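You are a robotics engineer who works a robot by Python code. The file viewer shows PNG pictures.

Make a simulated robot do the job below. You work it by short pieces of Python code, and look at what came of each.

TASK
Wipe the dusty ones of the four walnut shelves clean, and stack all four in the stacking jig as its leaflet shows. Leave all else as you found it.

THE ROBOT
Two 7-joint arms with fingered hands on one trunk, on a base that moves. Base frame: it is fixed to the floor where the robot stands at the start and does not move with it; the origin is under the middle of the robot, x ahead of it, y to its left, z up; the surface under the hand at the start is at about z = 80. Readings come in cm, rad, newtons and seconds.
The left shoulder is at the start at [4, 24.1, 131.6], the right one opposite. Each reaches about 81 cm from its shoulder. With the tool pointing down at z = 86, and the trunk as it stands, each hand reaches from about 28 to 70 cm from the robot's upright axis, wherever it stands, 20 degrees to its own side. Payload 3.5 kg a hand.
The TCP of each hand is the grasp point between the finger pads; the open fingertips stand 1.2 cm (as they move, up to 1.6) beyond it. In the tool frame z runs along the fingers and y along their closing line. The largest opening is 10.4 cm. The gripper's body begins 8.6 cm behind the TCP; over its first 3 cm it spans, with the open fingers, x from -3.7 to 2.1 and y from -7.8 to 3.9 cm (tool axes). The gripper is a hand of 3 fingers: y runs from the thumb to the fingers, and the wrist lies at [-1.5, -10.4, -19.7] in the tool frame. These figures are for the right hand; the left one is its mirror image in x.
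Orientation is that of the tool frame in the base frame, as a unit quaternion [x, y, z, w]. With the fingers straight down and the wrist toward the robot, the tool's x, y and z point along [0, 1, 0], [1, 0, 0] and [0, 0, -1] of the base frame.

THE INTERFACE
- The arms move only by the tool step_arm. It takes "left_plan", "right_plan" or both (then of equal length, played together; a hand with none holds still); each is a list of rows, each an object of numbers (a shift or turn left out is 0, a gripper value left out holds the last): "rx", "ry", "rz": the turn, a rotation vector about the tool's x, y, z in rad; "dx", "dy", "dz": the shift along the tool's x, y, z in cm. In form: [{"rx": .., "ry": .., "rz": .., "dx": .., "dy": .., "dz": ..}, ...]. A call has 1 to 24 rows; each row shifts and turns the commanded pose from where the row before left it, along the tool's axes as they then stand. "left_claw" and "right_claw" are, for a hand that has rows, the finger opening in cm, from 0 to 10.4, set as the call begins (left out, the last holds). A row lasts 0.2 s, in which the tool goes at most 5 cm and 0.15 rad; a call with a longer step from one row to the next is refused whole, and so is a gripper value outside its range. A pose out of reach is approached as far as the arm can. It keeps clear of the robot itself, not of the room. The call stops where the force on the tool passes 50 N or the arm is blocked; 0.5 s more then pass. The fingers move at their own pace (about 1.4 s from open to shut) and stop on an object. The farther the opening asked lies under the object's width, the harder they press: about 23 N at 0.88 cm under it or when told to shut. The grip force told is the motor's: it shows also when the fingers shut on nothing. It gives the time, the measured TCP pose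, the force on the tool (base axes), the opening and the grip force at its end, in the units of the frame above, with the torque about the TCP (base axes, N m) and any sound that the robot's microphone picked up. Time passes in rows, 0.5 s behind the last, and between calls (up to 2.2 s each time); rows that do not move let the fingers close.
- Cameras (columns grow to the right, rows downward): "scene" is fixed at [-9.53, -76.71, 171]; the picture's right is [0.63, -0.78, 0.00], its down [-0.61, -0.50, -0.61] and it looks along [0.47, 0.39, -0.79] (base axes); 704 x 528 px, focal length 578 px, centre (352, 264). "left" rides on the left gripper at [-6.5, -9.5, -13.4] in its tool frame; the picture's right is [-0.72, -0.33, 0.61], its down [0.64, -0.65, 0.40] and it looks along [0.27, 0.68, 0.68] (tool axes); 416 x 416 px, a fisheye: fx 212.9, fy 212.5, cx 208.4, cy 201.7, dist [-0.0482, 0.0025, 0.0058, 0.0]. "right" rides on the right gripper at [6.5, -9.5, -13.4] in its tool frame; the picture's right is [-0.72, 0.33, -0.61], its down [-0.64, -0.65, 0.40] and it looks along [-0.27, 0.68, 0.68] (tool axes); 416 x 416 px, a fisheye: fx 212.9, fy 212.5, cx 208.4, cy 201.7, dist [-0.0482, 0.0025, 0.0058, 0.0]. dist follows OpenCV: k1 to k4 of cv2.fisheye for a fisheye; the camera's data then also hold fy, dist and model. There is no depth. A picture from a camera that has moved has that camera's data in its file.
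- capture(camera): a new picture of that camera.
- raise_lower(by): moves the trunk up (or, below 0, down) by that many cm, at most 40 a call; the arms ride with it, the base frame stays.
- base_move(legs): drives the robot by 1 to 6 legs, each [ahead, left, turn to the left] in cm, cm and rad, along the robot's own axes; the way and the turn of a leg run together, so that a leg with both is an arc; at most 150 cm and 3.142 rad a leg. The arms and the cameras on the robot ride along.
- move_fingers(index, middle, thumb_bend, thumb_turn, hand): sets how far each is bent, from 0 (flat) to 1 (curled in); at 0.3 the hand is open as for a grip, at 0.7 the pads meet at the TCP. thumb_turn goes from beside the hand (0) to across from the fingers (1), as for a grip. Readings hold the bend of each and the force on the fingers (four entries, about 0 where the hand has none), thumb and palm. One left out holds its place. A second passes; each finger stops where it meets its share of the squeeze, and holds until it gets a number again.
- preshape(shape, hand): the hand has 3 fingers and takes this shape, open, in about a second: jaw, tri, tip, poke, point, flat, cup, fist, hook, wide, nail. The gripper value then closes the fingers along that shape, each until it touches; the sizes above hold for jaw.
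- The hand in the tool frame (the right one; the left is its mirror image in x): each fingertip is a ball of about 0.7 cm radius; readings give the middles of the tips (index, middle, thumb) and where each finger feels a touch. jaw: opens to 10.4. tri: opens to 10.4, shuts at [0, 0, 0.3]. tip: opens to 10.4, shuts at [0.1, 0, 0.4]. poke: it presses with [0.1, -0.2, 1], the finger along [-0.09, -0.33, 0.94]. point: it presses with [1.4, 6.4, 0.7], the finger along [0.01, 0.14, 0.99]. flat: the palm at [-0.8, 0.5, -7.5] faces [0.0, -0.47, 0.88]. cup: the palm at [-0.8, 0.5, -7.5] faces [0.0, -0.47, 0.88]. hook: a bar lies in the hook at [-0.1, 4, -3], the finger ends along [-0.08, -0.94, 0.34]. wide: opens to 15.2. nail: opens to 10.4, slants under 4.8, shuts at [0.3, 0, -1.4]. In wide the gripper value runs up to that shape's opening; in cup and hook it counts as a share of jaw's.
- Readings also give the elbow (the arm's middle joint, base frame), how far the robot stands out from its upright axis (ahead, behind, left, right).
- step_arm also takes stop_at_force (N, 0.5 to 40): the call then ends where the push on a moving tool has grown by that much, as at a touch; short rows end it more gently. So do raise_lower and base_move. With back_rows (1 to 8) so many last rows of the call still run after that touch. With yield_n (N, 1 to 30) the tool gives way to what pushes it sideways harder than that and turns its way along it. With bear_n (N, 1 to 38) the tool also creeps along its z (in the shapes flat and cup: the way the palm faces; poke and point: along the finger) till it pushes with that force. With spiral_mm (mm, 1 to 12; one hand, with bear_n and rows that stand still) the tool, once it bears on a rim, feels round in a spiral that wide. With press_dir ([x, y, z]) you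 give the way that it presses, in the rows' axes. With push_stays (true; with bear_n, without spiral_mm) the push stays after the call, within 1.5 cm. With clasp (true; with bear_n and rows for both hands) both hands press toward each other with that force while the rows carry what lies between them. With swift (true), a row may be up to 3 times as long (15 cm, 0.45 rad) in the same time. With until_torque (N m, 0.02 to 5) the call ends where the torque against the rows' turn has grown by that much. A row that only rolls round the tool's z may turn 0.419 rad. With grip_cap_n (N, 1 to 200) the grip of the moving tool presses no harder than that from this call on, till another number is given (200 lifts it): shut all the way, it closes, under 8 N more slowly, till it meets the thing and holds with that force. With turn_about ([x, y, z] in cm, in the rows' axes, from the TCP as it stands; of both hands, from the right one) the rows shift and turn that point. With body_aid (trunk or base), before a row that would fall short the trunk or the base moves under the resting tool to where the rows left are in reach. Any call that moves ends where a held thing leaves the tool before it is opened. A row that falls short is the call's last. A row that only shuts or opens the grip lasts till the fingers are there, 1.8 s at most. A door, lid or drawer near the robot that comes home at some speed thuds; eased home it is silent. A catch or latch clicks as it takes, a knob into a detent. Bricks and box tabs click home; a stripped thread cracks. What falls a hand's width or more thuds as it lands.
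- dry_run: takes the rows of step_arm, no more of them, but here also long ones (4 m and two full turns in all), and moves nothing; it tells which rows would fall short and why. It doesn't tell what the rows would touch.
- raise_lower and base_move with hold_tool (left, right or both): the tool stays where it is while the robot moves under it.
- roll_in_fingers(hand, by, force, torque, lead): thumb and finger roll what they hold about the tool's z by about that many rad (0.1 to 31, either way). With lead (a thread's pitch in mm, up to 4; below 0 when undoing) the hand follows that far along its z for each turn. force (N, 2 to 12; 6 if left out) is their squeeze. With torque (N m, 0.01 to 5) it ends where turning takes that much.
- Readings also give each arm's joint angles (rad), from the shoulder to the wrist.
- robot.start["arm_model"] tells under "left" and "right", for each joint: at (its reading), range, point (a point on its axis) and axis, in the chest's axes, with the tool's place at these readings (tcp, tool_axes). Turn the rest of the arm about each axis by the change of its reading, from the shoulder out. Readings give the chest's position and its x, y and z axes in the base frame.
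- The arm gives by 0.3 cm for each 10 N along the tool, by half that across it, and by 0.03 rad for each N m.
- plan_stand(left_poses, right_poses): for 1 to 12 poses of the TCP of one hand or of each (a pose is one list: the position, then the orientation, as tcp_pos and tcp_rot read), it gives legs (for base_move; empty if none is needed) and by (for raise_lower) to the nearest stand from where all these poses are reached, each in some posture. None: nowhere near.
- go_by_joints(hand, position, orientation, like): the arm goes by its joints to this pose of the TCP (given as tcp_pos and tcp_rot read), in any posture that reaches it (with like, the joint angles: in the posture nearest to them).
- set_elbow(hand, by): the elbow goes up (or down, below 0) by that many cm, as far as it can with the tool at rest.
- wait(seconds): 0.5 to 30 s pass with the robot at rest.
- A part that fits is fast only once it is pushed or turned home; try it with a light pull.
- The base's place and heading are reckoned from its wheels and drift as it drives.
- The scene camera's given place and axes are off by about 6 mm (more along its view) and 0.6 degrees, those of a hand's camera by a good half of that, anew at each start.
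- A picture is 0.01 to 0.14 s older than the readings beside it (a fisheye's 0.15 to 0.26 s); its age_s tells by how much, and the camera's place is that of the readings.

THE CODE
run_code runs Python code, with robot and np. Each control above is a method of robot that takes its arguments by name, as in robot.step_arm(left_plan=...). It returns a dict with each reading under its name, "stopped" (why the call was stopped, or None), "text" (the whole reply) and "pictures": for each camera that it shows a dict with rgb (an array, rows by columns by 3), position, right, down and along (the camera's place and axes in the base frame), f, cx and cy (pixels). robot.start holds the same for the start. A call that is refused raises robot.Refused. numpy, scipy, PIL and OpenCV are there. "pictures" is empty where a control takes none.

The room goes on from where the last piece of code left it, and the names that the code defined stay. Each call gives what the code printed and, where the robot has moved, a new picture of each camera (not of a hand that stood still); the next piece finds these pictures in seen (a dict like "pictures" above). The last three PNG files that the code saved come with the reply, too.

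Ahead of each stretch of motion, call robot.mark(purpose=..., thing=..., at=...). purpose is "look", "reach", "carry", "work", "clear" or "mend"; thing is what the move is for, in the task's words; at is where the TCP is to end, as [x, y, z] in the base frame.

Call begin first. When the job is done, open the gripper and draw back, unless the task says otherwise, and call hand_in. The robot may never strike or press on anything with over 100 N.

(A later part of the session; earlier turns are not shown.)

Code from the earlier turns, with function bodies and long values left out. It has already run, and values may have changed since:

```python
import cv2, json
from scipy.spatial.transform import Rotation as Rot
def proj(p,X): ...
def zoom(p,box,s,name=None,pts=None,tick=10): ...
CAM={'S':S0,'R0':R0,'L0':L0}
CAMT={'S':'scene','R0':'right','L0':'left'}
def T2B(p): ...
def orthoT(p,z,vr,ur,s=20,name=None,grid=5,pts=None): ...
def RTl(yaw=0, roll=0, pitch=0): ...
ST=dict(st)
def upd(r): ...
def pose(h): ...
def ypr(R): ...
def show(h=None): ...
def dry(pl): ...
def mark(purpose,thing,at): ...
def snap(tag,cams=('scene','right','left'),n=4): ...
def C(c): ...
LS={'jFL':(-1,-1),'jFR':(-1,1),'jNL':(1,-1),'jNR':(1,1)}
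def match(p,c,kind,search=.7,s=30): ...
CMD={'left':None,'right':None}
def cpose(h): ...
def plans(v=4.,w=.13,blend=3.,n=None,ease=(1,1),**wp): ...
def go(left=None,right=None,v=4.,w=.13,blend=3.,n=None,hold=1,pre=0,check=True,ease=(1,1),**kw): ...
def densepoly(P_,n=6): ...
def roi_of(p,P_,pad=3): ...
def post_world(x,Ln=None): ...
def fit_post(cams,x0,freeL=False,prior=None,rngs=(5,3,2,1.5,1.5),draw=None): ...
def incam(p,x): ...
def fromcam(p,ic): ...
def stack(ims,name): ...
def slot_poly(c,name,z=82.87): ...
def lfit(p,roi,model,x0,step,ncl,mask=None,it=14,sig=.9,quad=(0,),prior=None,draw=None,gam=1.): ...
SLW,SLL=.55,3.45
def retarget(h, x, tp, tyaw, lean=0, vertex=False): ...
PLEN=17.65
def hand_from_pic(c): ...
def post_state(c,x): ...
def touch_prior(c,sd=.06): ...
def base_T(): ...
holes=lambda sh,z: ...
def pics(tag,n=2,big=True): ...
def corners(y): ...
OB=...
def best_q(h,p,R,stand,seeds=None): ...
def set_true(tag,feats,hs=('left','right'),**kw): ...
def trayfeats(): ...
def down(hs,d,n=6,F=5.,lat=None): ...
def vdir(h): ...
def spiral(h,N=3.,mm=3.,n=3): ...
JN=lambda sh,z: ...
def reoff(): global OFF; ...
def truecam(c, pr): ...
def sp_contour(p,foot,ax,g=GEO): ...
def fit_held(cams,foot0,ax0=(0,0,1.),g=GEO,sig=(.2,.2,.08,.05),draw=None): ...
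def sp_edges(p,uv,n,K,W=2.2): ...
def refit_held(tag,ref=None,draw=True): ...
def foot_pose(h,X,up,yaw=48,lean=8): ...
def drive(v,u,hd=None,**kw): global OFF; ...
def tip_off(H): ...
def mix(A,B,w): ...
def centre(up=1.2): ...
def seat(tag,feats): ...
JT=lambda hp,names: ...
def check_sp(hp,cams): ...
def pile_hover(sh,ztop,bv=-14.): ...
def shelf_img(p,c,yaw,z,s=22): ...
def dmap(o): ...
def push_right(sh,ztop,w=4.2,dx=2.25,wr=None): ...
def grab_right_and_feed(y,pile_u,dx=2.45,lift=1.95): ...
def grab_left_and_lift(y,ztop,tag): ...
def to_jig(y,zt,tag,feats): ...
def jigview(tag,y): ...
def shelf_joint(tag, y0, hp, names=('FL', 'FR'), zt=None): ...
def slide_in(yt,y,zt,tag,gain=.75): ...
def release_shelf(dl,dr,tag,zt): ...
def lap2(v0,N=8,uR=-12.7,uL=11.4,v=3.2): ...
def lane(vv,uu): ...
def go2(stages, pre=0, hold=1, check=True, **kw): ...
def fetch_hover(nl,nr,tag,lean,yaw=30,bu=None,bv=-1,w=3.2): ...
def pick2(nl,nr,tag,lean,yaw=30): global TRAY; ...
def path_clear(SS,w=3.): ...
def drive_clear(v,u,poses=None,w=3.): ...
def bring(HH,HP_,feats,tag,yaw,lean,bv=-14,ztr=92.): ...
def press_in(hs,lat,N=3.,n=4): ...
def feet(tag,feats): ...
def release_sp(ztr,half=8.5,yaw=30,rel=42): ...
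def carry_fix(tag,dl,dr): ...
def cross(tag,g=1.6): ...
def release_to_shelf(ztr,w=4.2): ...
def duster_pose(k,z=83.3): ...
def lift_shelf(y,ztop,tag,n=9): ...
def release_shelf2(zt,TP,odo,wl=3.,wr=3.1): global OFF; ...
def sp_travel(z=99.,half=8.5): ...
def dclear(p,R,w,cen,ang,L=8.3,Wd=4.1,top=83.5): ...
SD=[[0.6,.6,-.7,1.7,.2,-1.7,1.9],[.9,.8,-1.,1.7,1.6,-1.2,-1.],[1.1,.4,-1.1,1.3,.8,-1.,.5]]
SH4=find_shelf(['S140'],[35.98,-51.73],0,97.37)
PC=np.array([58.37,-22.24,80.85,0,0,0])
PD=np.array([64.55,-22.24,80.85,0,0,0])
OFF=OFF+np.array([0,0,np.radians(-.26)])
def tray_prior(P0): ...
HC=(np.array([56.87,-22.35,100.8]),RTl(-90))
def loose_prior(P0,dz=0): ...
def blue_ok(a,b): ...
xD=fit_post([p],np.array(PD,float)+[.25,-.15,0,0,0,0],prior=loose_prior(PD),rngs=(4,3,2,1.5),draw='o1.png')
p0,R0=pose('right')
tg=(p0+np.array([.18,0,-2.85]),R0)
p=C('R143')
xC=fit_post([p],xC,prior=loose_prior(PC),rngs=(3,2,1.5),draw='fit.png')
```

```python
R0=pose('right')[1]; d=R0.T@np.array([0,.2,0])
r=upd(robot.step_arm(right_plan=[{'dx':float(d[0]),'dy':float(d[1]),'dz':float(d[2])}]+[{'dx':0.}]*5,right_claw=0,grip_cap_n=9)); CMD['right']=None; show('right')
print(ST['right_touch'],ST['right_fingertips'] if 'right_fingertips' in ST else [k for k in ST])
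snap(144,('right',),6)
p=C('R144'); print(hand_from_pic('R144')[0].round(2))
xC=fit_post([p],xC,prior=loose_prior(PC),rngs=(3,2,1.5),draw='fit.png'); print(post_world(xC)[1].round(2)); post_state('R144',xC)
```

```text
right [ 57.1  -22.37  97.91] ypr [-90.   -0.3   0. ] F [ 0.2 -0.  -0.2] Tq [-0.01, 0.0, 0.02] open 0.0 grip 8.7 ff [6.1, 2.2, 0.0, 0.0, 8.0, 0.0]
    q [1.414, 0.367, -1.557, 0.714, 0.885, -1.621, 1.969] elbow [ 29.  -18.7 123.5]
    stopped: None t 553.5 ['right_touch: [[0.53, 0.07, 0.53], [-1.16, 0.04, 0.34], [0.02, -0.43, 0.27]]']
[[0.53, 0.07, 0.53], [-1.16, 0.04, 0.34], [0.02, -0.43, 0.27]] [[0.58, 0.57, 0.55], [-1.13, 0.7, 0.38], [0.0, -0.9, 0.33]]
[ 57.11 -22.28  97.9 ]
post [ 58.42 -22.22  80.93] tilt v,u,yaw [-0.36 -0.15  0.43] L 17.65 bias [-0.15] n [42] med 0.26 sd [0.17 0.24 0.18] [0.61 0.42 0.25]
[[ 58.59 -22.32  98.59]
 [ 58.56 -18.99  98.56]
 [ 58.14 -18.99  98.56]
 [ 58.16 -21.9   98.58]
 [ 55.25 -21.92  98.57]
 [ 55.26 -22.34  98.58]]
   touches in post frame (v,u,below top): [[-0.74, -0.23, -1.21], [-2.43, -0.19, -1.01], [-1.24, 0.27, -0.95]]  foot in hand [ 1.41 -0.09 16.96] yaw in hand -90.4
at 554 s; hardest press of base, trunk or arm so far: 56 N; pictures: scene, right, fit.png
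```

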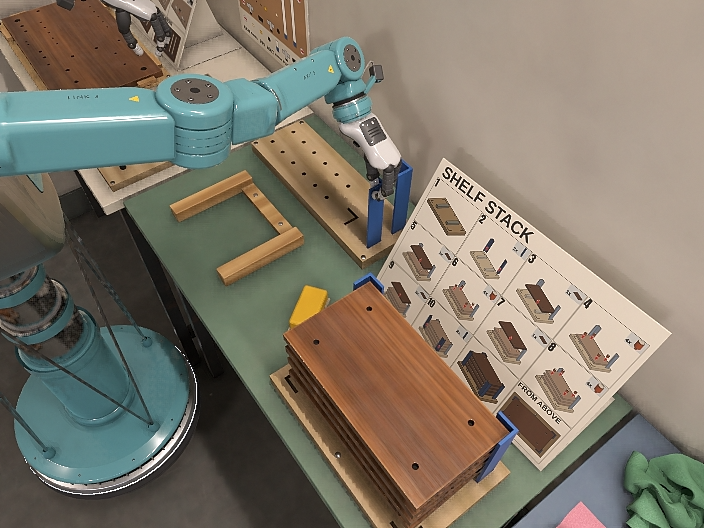

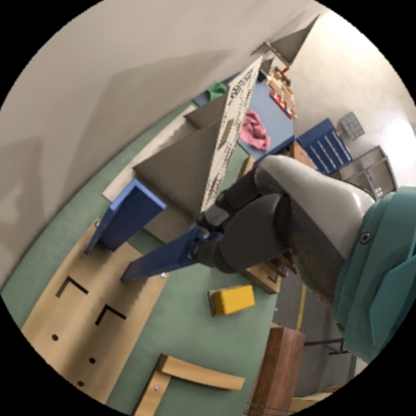

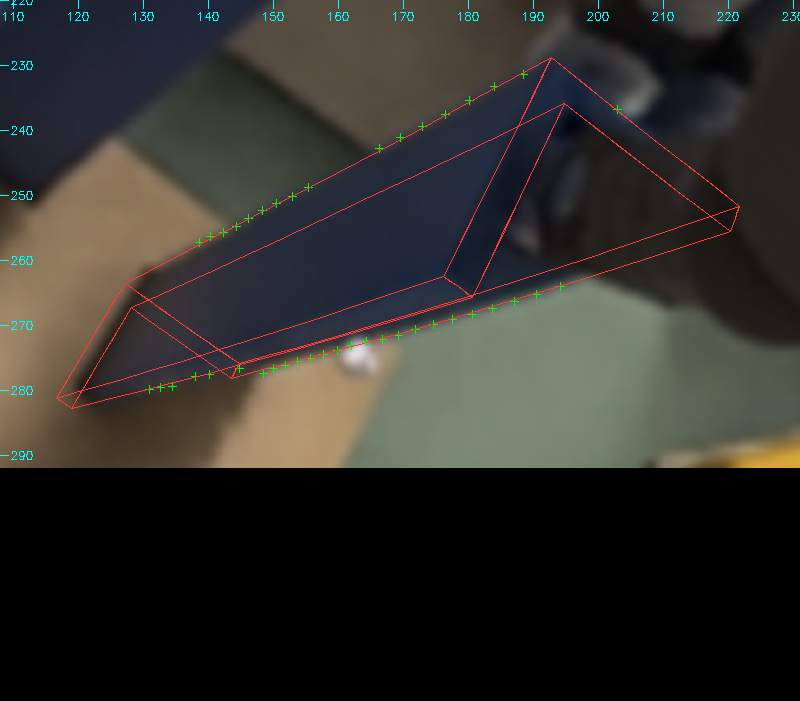

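```python
OB.pop('C',None); GD=1.05
IC=incam(C('R144'),xC)
print(SD)
for bv in (-12,-16,-20):
    for bu in (-14,-18,-22,-26,-30):
        o=[]
        for dz in (-2,):
            for P_,R_ in ((np.array([28.9,-36.2,98.6]),RTl(90)),(np.array([27.2,-34.5,101.3]),Rot.from_rotvec(np.radians(-8)*np.array([1,1,0])/2**.5).as_matrix()@RTl(90)),(np.array([25,-32,102.]),RTl(90))):
                b=best_q('right',P_,R_,(bv,bu,0,dz),seeds=SD); o.append(None if b is None else (round(b[1],2),b[2].round(0).tolist()))
        print(bv,bu,o)
```

```text
[[0.6, 0.6, -0.7, 1.7, 0.2, -1.7, 1.9], [0.9, 0.8, -1.0, 1.7, 1.6, -1.2, -1.0], [1.1, 0.4, -1.1, 1.3, 0.8, -1.0, 0.5]]
-12 -14 [(np.float64(0.73), [19.0, -48.0, 118.0]), (np.float64(0.5), [19.0, -48.0, 119.0]), (np.float64(0.49), [19.0, -48.0, 119.0])]
-12 -18 [(np.float64(0.7), [21.0, -46.0, 117.0]), (np.float64(0.49), [21.0, -46.0, 118.0]), (np.float64(0.48), [21.0, -46.0, 117.0])]
-12 -22 [(np.float64(0.69), [22.0, -44.0, 116.0]), (np.float64(0.49), [23.0, -44.0, 117.0]), (np.float64(0.49), [23.0, -43.0, 117.0])]
-12 -26 [(np.float64(0.7), [24.0, -42.0, 115.0]), (np.float64(0.52), [26.0, -41.0, 117.0]), (np.float64(0.52), [25.0, -40.0, 116.0])]
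-12 -30 [(np.float64(0.72), [26.0, -39.0, 115.0]), (np.float64(0.56), [27.0, -38.0, 117.0]), (np.float64(0.56), [27.0, -37.0, 115.0])]
-16 -14 [(np.float64(0.79), [22.0, -46.0, 119.0]), (np.float64(0.68), [21.0, -47.0, 119.0]), (np.float64(0.67), [21.0, -46.0, 118.0])]
-16 -18 [(np.float64(0.84), [24.0, -45.0, 119.0]), (np.float64(0.66), [23.0, -45.0, 118.0]), (np.float64(0.66), [23.0, -44.0, 117.0])]
-16 -22 [(np.float64(0.88), [25.0, -43.0, 119.0]), (np.float64(0.67), [25.0, -42.0, 118.0]), (np.float64(0.66), [25.0, -42.0, 117.0])]
-16 -26 [(np.float64(0.89), [27.0, -41.0, 119.0]), (np.float64(0.69), [27.0, -39.0, 117.0]), (np.float64(0.69), [27.0, -39.0, 116.0])]
-16 -30 [(np.float64(0.91), [29.0, -38.0, 119.0]), (np.float64(0.74), [28.0, -36.0, 117.0]), (np.float64(0.74), [28.0, -36.0, 116.0])]
-20 -14 [(np.float64(0.73), [25.0, -44.0, 119.0]), (np.float64(0.78), [24.0, -45.0, 121.0]), (np.float64(0.76), [24.0, -45.0, 120.0])]
-20 -18 [(np.float64(0.79), [26.0, -42.0, 119.0]), (np.float64(0.81), [26.0, -43.0, 121.0]), (np.float64(0.8), [26.0, -43.0, 120.0])]
-20 -22 [(np.float64(0.83), [27.0, -40.0, 119.0]), (np.float64(0.83), [27.0, -41.0, 120.0]), (np.float64(0.84), [27.0, -41.0, 120.0])]
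-20 -26 [(np.float64(0.86), [29.0, -38.0, 119.0]), (np.float64(0.85), [29.0, -38.0, 120.0]), (np.float64(0.86), [29.0, -38.0, 120.0])]
-20 -30 [(np.float64(0.89), [30.0, -36.0, 119.0]), (np.float64(0.86), [30.0, -36.0, 120.0]), (np.float64(0.87), [30.0, -35.0, 120.0])]
at 554 s; hardest press of base, trunk or arm so far: 56 N; pictures: none, as the robot has not moved
```

```python
mark('carry','front post',(28.9,-36.2,98.6))
CMD['right']=None
p0,R0=pose('right'); UP=(p0+[0,0,4.2],R0)
print(dry(plans(1.2,.1,right=[UP])[0]))
r=go(right=[UP],n=6,hold=2); show('right')
def look_held(tag,h='right',zs=.1,new=True,draw='fit.png',extra=()):
    global IC
    if new: snap(tag,(h,),6)
    c=h[0].upper()+str(tag); p=C(c); x0=fromcam(p,IC); tp=touch_prior(c,.05)
    x=fit_post([p]+list(extra),x0,prior=lambda y:[(y[2]-x0[2])/zs]+tp(y),rngs=(4,3,2,1.5),draw=draw); post_state(c,x); IC=incam(p,x); return x
def touch_prior(c,sd=.06):
    h=CAMT[c]; p,R=hand_from_pic(c); t=np.array(CAM[c]['state'][h+'_touch'])@R.T+p; m=(t[:-1].mean(0)+t[-1])/2
    def f(y):
        q=(m-y[:3])@post_world(y)[2]; return [(q[LEG]-LOFF)/sd,(q[2]-PLEN+GD)/.08]
    return f
def post_state(c,x):
    h=CAMT[c]; p,R=hand_from_pic(c); Rm=post_world(x)[2]; t=np.array(CAM[c]['state'][h+'_touch'])@R.T+p
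    print('   touches in post frame (v,u,below top):',((t-x[:3])@Rm-[0,0,PLEN]).round(2).tolist(),' foot in hand',(R.T@(x[:3]-p)).round(2),'yaw in hand',round(np.degrees(np.arctan2((R.T@Rm)[1,1],(R.T@Rm)[0,1])),1))
LEG=1; LOFF=0.
x=look_held(145)
```

```text
every row is in reach
right fingertips at the last pose, as now bent (base frame): [[51.4, -33.4, 101.6], [49.7, -33.1, 101.7], [51.1, -31.8, 101.8]]
right [ 57.19 -22.31 102.19] ypr [-90.   -0.3   0. ] F [ 0.6  1.3 -0.6] Tq [-0.04, -0.03, -0.04] open 0.0 grip 8.8 ff [5.9, 2.6, 0.0, 0.0, 8.4, 0.0]
    q [1.477, 0.414, -1.529, 0.815, 0.888, -1.716, 1.962] elbow [ 29.1 -19.9 125.4]
    stopped: None t 555.2 ['right_touch: [[0.67, 0.08, 0.41], [-1.11, 0.06, 0.39], [-0.04, -0.34, 0.29]]']
post [ 58.07 -21.41  85.2 ] tilt v,u,yaw [1.85 0.94 0.71] L 17.65 bias [-0.04] n [63] med 0.29 sd [0.04 0.05 0.05] [0.17 0.14 0.17]
   touches in post frame (v,u,below top): [[-0.58, -0.26, -1.09], [-2.36, -0.22, -1.09], [-1.29, 0.17, -0.99]]  foot in hand [ 1.07 -0.73 16.96] yaw in hand -90.7
at 555 s; hardest press of base, trunk or arm so far: 56 N; pictures: scene, right, fit.png
```

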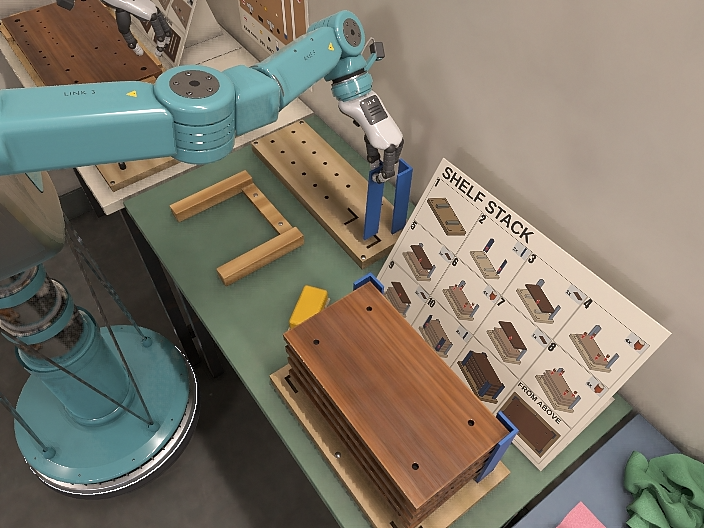

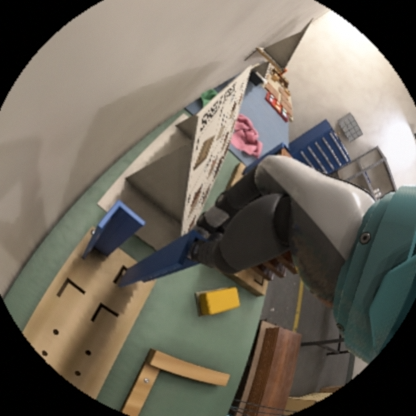

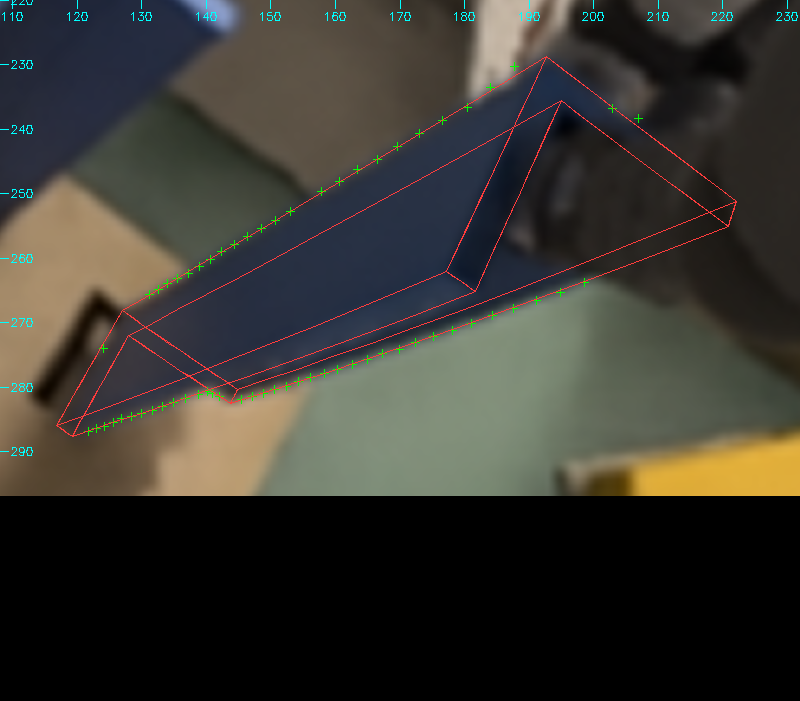

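```python
CMD['right']=None
b,_=base_T(); E=np.array([b[0]+43.5,b[1]-9.5,102.3])
p0,R0=pose('right')
W=[((p0+E)/2,RTl(-5)),(E,RTl(80))]
pl,SS=plans(4.,.145,n=24,right=W)
rows=pl['right_plan']; print(np.round([np.linalg.norm([r_['rx'],r_['ry'],r_['rz']]) for r_ in rows],3)); print(np.round([np.linalg.norm([r_['dx'],r_['dy'],r_['dz']]) for r_ in rows],2))
print(dry(pl)); SS['left']=[pose('left')]*24; path_clear(SS,1.)
```

```text
[0.053 0.107 0.134 0.134 0.134 0.134 0.134 0.134 0.134 0.134 0.134 0.134
 0.134 0.134 0.134 0.134 0.134 0.134 0.134 0.134 0.134 0.134 0.089 0.045]
[0.57 1.15 1.43 1.43 1.43 1.43 1.43 1.43 1.43 1.43 1.43 1.43 1.43 1.43
 1.43 1.43 1.43 1.43 1.43 1.43 1.43 1.43 0.95 0.48]
every row is in reach
right fingertips at the last pose, as now bent (base frame): [[40.2, -1.9, 101.6], [41.8, -2.5, 101.7], [40.2, -3.5, 101.8]]
right min clearance (4.39, 'D') row 0 [ 56.9 -21.8 102.2]
left min clearance (15.03, 'lt') row 0 [ 41.4  36.5 100.2]
hand-hand 24.46
at 555 s; hardest press of base, trunk or arm so far: 56 N; pictures: scene
```

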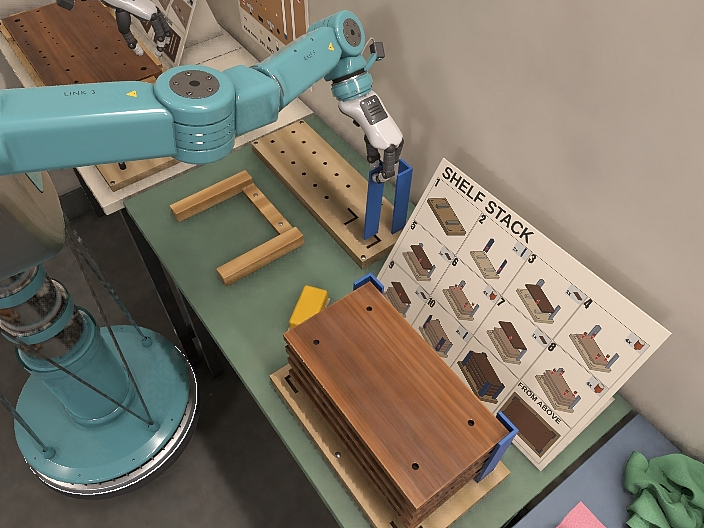

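```python
W=[((p0+E)/2,RTl(-1)),(E,RTl(88))]
r=go(right=W,v=4.,w=.145,n=24,hold=0); show('right')
x=look_held(146)
```

```text
right [ 39.68   4.33 102.14] ypr [88.2 -0.4  0.3] F [ 0.6  0.  -0.9] Tq [-0.01, 0.05, 0.01] open 0.0 grip 8.9 ff [6.0, 2.9, 0.1, 0.0, 9.0, 0.0]
    q [1.529, 0.735, -1.695, 1.777, 1.833, -0.84, -0.661] elbow [ 24.9 -28.4 127.2]
    stopped: None t 560.4 ['right_touch: [[0.67, 0.02, 0.4], [-1.03, 0.26, 0.41], [0.07, -0.4, 0.33]]']
post [37.99  3.87 85.14] tilt v,u,yaw [ -1.16   1.41 181.57] L 17.65 bias [-0.19] n [83] med 0.41 sd [0.02 0.04 0.06] [0.13 0.09 0.17]
   touches in post frame (v,u,below top): [[-0.65, -0.24, -1.08], [-2.36, -0.39, -1.03], [-1.22, 0.21, -1.0]]  foot in hand [ 1.81 -0.67 16.93] yaw in hand -93.3
at 560 s; hardest press of base, trunk or arm so far: 56 N; pictures: scene, right, fit.png
```

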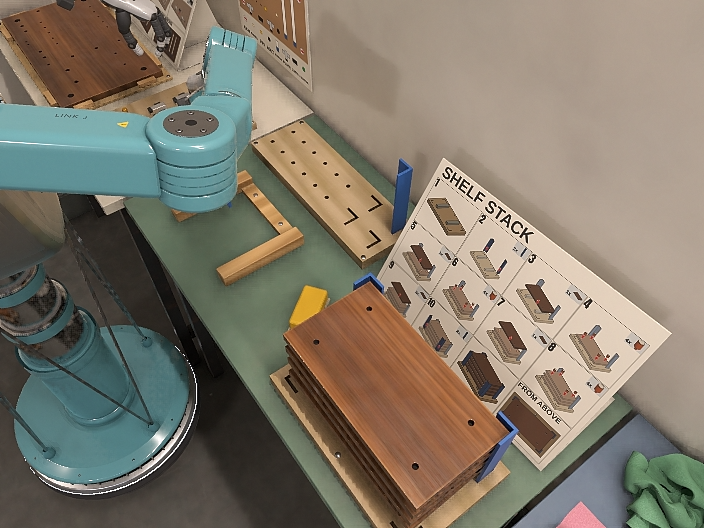

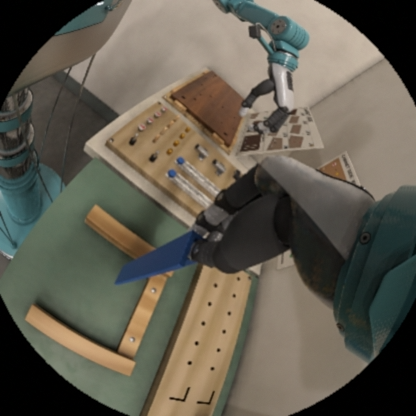

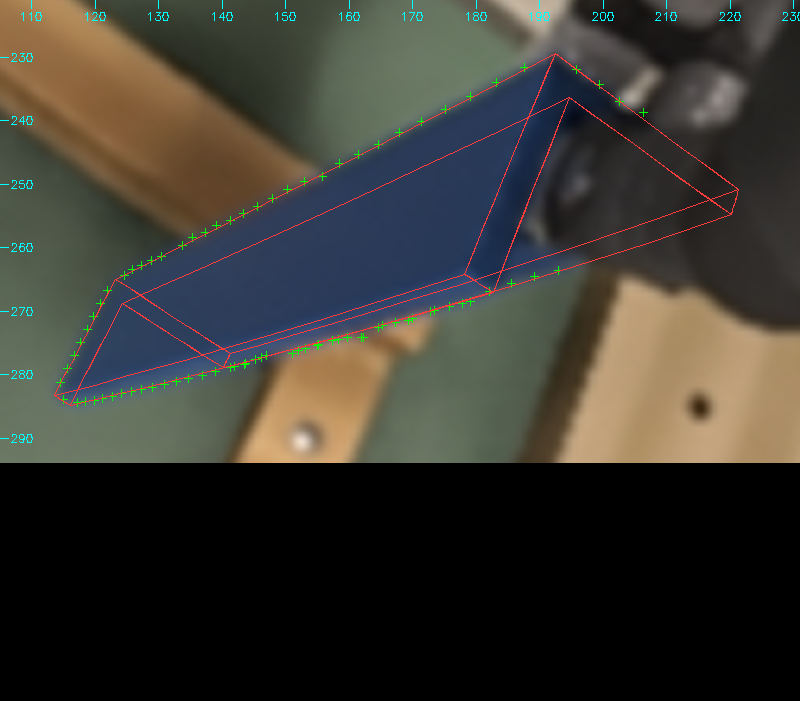

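```python
print(drive_clear(-17.5,-22.,w=1.))
r=drive(-17.5,-22.,0); show()
pics(147,6)
x=look_held(147,new=False,draw=None)
```

```text
left min clearance (13.89, 'lt') row 9 [ 37.1  25.4 100.2]
right min clearance (5.55, 'stack') row 29 [ 25.8 -31.5 102.1]
hand-hand 24.42
5.55
base (array([-17.9090188 , -22.83488309]), np.float64(-0.3839646471884442)) None t 563.2
left [ 27.2    0.64 100.21] ypr [-30.7  -0.1  -0.1] F [ 0.1 -0.2  1.3] Tq [0.03, -0.03, 0.01] open 2.3 grip 0.1 ff [0.0, 0.0, 0.0, 0.0, 0.0, 0.0]
    q [0.771, 1.049, -0.883, 2.08, 0.953, -1.068, 0.389] elbow [ -1.1  26.9 118.1]
right [ 25.29 -31.6  102.11] ypr [87.8 -0.3  0.2] F [-0.6 -0.9 -1.1] Tq [0.04, -0.02, -0.01] open 0.0 grip 8.8 ff [6.3, 2.8, 0.1, 0.1, 9.3, 0.0]
    q [1.529, 0.735, -1.695, 1.777, 1.831, -0.84, -0.66] elbow [ 10.1 -64.3 127.3]
    stopped: None t 563.2 ['right_touch: [[0.72, 0.06, 0.41], [-1.09, 0.2, 0.44], [0.12, -0.42, 0.34]]']
post [ 23.55 -32.19  85.02] tilt v,u,yaw [  -1.14    1.33 -178.99] L 17.65 bias [-0.06] n [83] med 0.26 sd [0.02 0.03 0.05] [0.11 0.08 0.16]
   touches in post frame (v,u,below top): [[-0.65, -0.26, -1.09], [-2.46, -0.3, -1.07], [-1.22, 0.25, -1.02]]  foot in hand [ 1.81 -0.62 16.93] yaw in hand -93.1
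at 563 s; hardest press of base, trunk or arm so far: 56 N; pictures: scene, right, left, s.png, h.png
```

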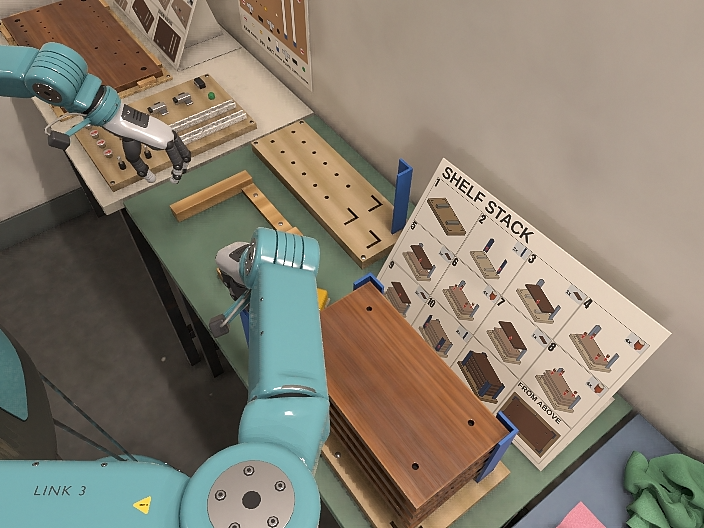

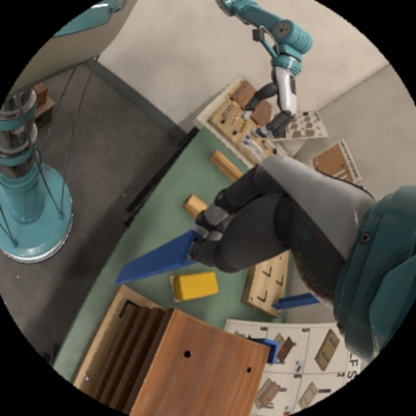

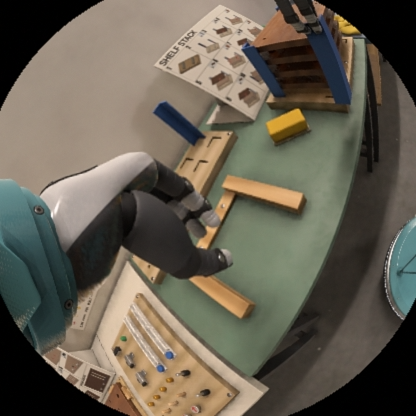

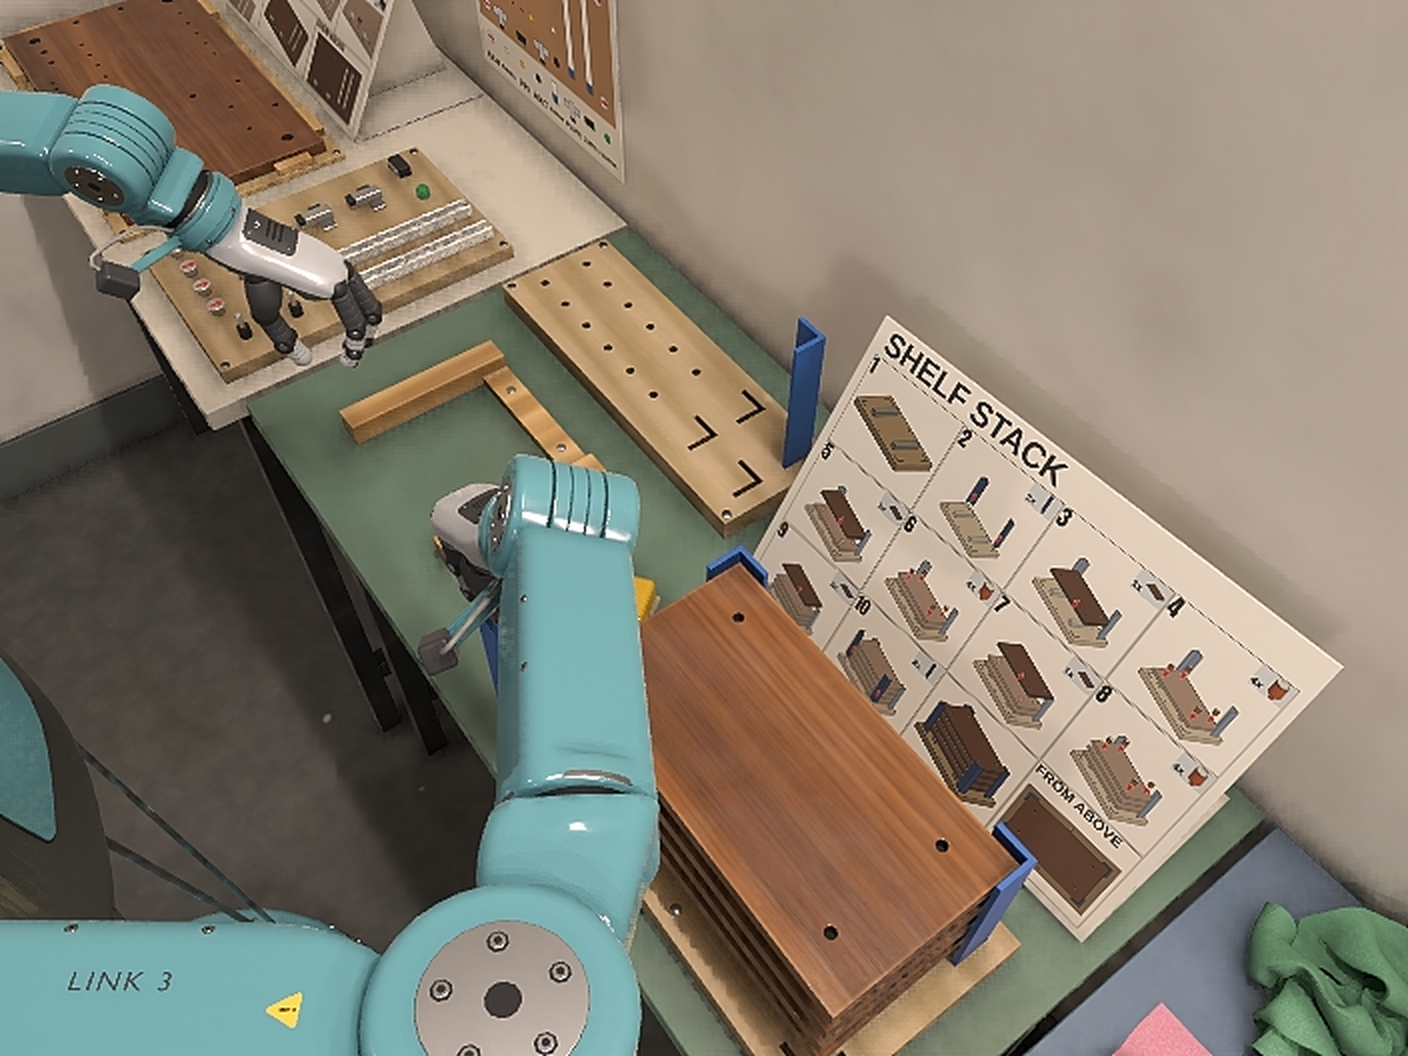

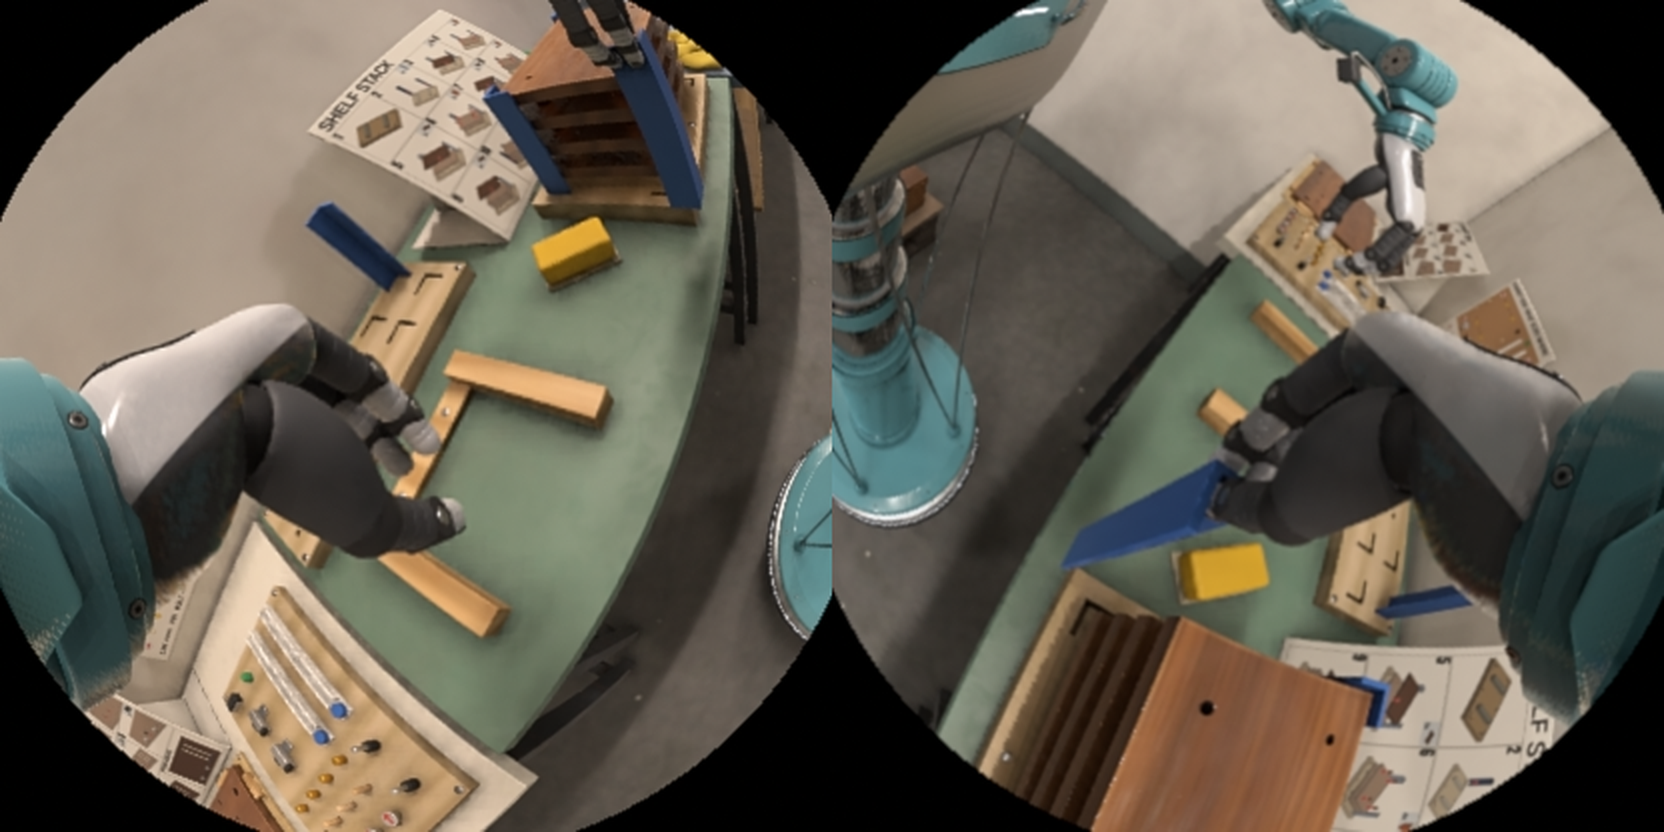

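```python
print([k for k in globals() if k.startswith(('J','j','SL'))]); 
NL=np.array([27.55,-36.36,82.87]); NR=np.array([27.53,-67.09,82.87])
p=C('R147')
for z in (97.37,97.55):
    for n,X,k in holes(SH4,z):
        uv=proj(p,T2B(X))
        if np.hypot(*(uv-[208,202]))<200:
            q,sc=match(p,X,'hole',2.); print(z,n,(q-X).round(2),round(sc,2))
zoom(p,(100,270,190,360),10,'a.png',proj(p,T2B(slot_poly(NL,'jNL'))))
orthoT(p,82.87,(23,35),(-43,-31),70,'o1.png',1)
pl_=C('L147'); orthoT(pl_,82.87,(23,47),(-43,-31),40,'o2.png',1)
```

```text
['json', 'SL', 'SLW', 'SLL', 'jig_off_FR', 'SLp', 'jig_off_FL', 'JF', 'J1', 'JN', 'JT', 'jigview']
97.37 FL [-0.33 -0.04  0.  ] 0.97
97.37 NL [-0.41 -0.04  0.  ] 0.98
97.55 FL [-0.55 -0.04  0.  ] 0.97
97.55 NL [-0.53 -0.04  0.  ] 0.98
at 563 s; hardest press of base, trunk or arm so far: 56 N; pictures: a.png, o1.png, o2.png
```

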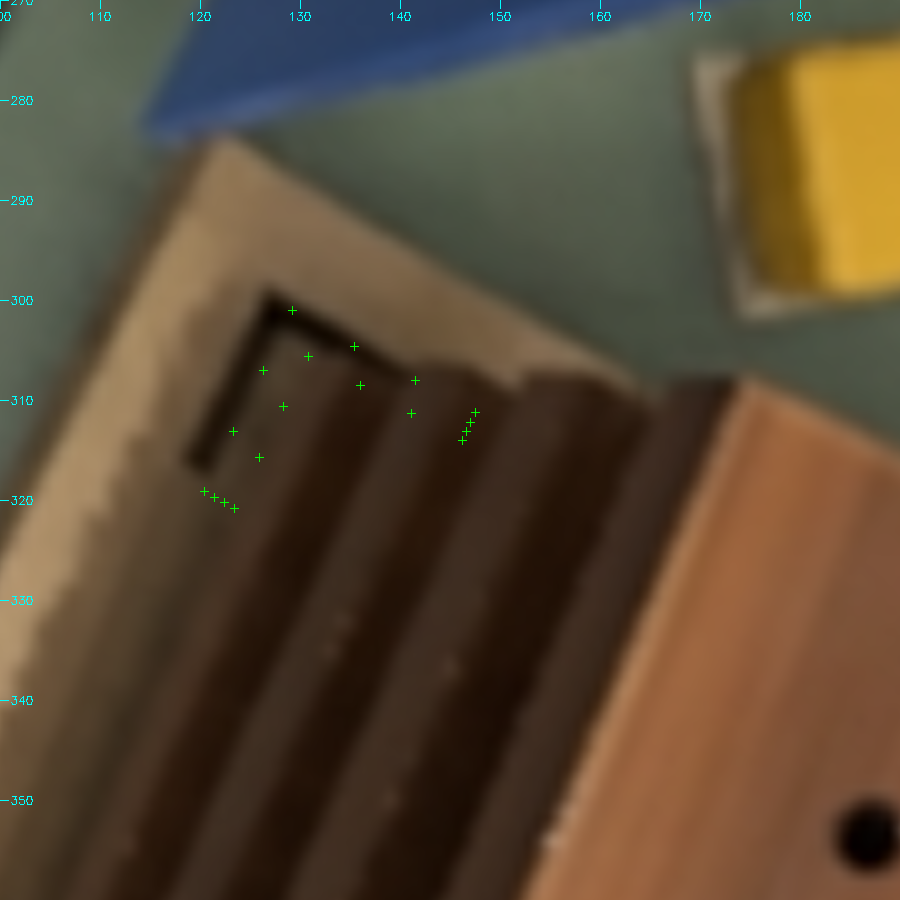

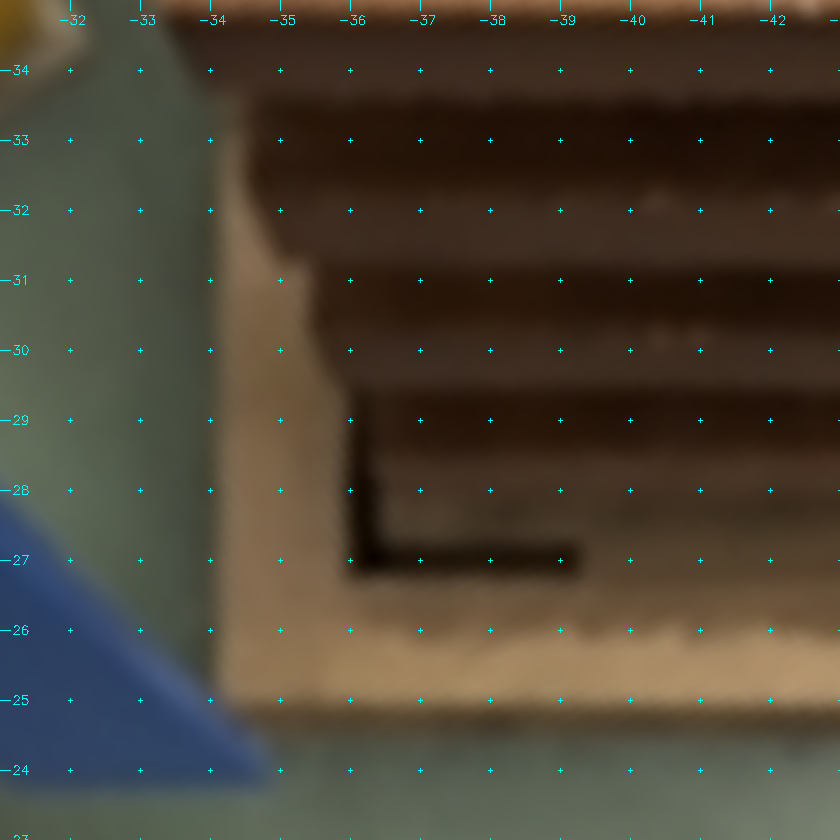

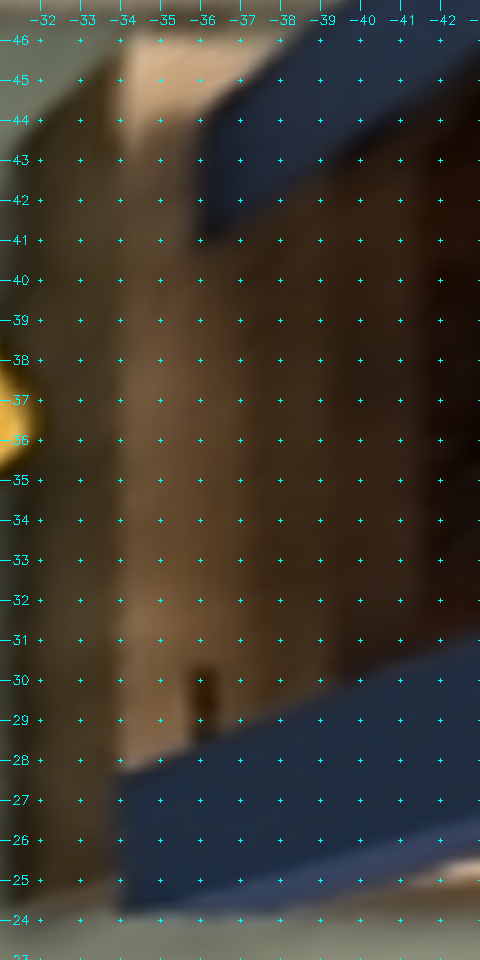

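```python
def stack_polys(p,dv=0,du=0):
    out=[]
    for zt in SHZ:
        out.append(np.array([(v+dv,u+du,z) for v in (28.03,44.) for u in (-66.75,-36.7) for z in (zt-SHT,zt)]))
    return out
SHT=1.8
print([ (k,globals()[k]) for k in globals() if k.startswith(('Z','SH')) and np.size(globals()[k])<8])
def slot_fit(p,s0,name,draw=None,z=82.87,side=1.9):
    sv,su=LS[name]; sp=slot_poly(s0,name,z); roi=roi_of(p,sp,5)
    m=np.zeros((roi[3]-roi[1],roi[2]-roi[0]),np.uint8)
    reg=[(s0[0]+a*sv,s0[1]+b*su,z) for a,b in ((-.9,-.9),(-.9,3.9),(.75,3.9),(.75,.6),(side,.3),(side,-.9))]
    cv2.fillPoly(m,[np.round(proj(p,T2B(densepoly(reg,3)))-roi[:2]).astype(np.int32)],1)
    def model(y):
        P_=slot_poly((0,0),name,0)@Rot.from_euler('z',y[2]).as_matrix().T+[y[0],y[1],z]; return [(P_,1)]
    y,rms=lfit(p,roi,model,np.r_[s0[:2],0],[.03,.03,.01],2,m,draw=draw,prior=lambda y:[y[2]/.01])
    print('slot',y[:2].round(3),np.degrees(y[2]).round(2),'rms',round(rms,2)); return np.r_[y[:2],z]
dr=[]; s=slot_fit(p,np.array([27.02,-36.2,82.87]),'jNL',dr); stack(dr,'o1.png')
print(s-NL)
```

```text
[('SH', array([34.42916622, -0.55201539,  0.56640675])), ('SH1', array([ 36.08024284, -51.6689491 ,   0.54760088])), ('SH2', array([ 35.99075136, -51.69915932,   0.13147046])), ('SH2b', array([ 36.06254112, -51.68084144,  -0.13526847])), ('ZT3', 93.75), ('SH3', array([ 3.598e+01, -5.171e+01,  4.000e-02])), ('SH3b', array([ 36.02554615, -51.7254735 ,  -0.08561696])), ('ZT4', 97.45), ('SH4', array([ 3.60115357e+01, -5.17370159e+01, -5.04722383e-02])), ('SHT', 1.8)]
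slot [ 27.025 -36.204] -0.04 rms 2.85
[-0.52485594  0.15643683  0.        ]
at 563 s; hardest press of base, trunk or arm so far: 56 N; pictures: o1.png
```

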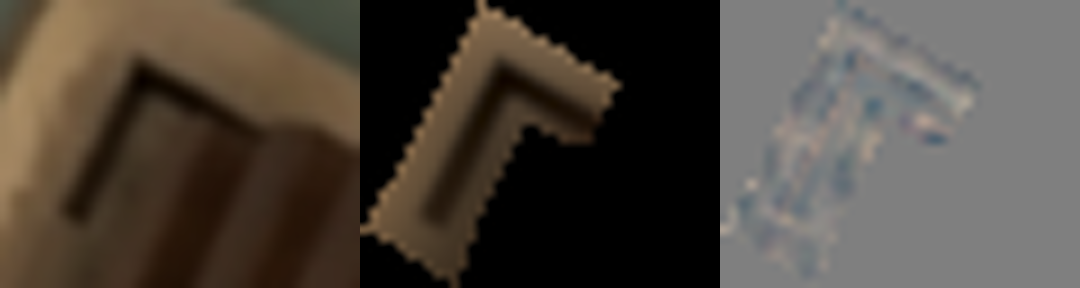

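```python
sh=np.array([.53,-.14,0]); OFF=OFF+np.r_[T2B(sh)[:2],0]; x[:3]+=sh
ZJ=82.95
def vtx(S,name,inside,h_): return np.r_[S[:2]-np.array(LS[name])*(SLW/2-np.array(inside)),ZJ+h_]
CMD['right']=None
tg=retarget('right',x,vtx(NL,'jNL',.12,1.3),180,8,True)
print(tg[0].round(2),ypr(tg[1]).round(1))
pl,SS=plans(1.2,.05,right=[tg]); print(len(SS['right']),dry(pl)); path_clear(SS,1.)
p0,R0=pose('right'); b,t,Rm=post_world(x)
for P_,R_ in SS['right']:
    B_=(b-p0)@R0@R_.T+P_; print(B_[[0,1,3,5]].round(2).tolist())
```

```text
[ 27.26 -34.5  101.37] [87.2 -7.6 -4. ]
5 every row is in reach
right fingertips at the last pose, as now bent (base frame): [[18.0, -36.9, 100.8], [19.7, -37.3, 101.1], [18.1, -38.4, 101.1]]
right min clearance (3.07, 'stack') row 4 [ 27.3 -34.5 101.4]
[[24.31, -32.63, 84.9], [24.36, -35.96, 85.0], [24.74, -33.04, 84.91], [27.64, -32.58, 84.88]]
[[25.19, -33.65, 84.69], [25.23, -36.97, 84.85], [25.62, -34.06, 84.72], [28.52, -33.61, 84.76]]
[[26.3, -34.93, 84.45], [26.31, -38.25, 84.7], [26.72, -35.34, 84.51], [29.62, -34.9, 84.65]]
[[27.03, -35.78, 84.31], [27.02, -39.09, 84.61], [27.45, -36.19, 84.39], [30.35, -35.76, 84.6]]
[[27.39, -36.2, 84.25], [27.38, -39.52, 84.58], [27.81, -36.62, 84.33], [30.71, -36.19, 84.58]]
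at 563 s; hardest press of base, trunk or arm so far: 56 N; pictures: scene
```

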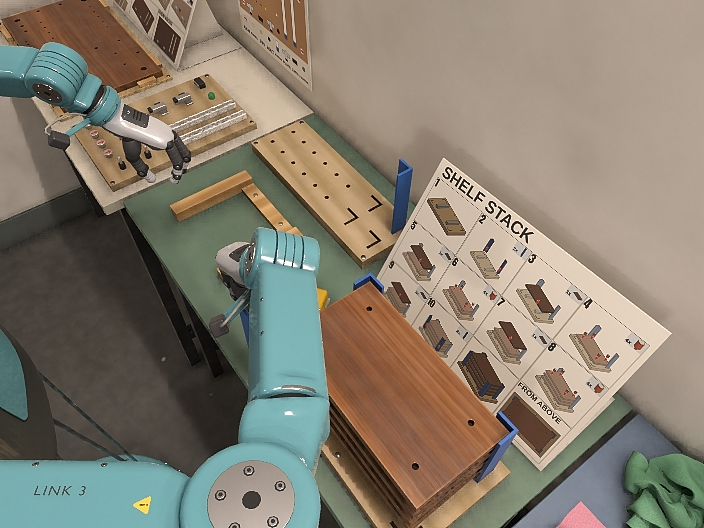

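```python
r=go(right=[tg],n=7,hold=2); show('right')
snap(148,n=8)
x=look_held(148,new=False)
p=C('R148'); b=post_world(x)[0]; print(b.round(2))
zoom(p,(95,245,165,315),13,'a.png')
orthoT(p,82.87,(23,35),(-43,-31),70,'o1.png',1)
```

```text
right [ 27.23 -34.66 101.42] ypr [87.2 -7.4 -4. ] F [-0.2  0.3 -0.5] Tq [0.02, 0.02, 0.02] open 0.0 grip 8.9 ff [6.5, 2.9, 0.0, 0.0, 9.3, 0.0]
    q [1.555, 0.785, -1.737, 1.833, 1.663, -0.808, -0.606] elbow [  9.9 -65.7 127.7]
    stopped: None t 565.0 ['right_touch: [[0.69, 0.03, 0.37], [-1.13, 0.13, 0.42], [0.08, -0.31, 0.31]]']
post [ 27.08 -36.76  84.36] tilt v,u,yaw [  -7.48   -3.8  -179.59] L 17.65 bias [0.07] n [42] med 0.3 sd [0.04 0.05 0.06] [0.19 0.11 0.35]
   touches in post frame (v,u,below top): [[-0.7, -0.23, -1.04], [-2.53, -0.22, -0.98], [-1.29, 0.15, -0.97]]  foot in hand [ 2.32 -1.25 16.87] yaw in hand -93.8
[[ 26.87 -36.55  84.32]
 [ 26.87 -39.85  84.75]
 [ 27.29 -39.85  84.78]
 [ 27.29 -36.96  84.4 ]
 [ 30.19 -36.93  84.59]
 [ 30.19 -36.51  84.53]]
at 565 s; hardest press of base, trunk or arm so far: 56 N; pictures: scene, right, fit.png, a.png, o1.png
```

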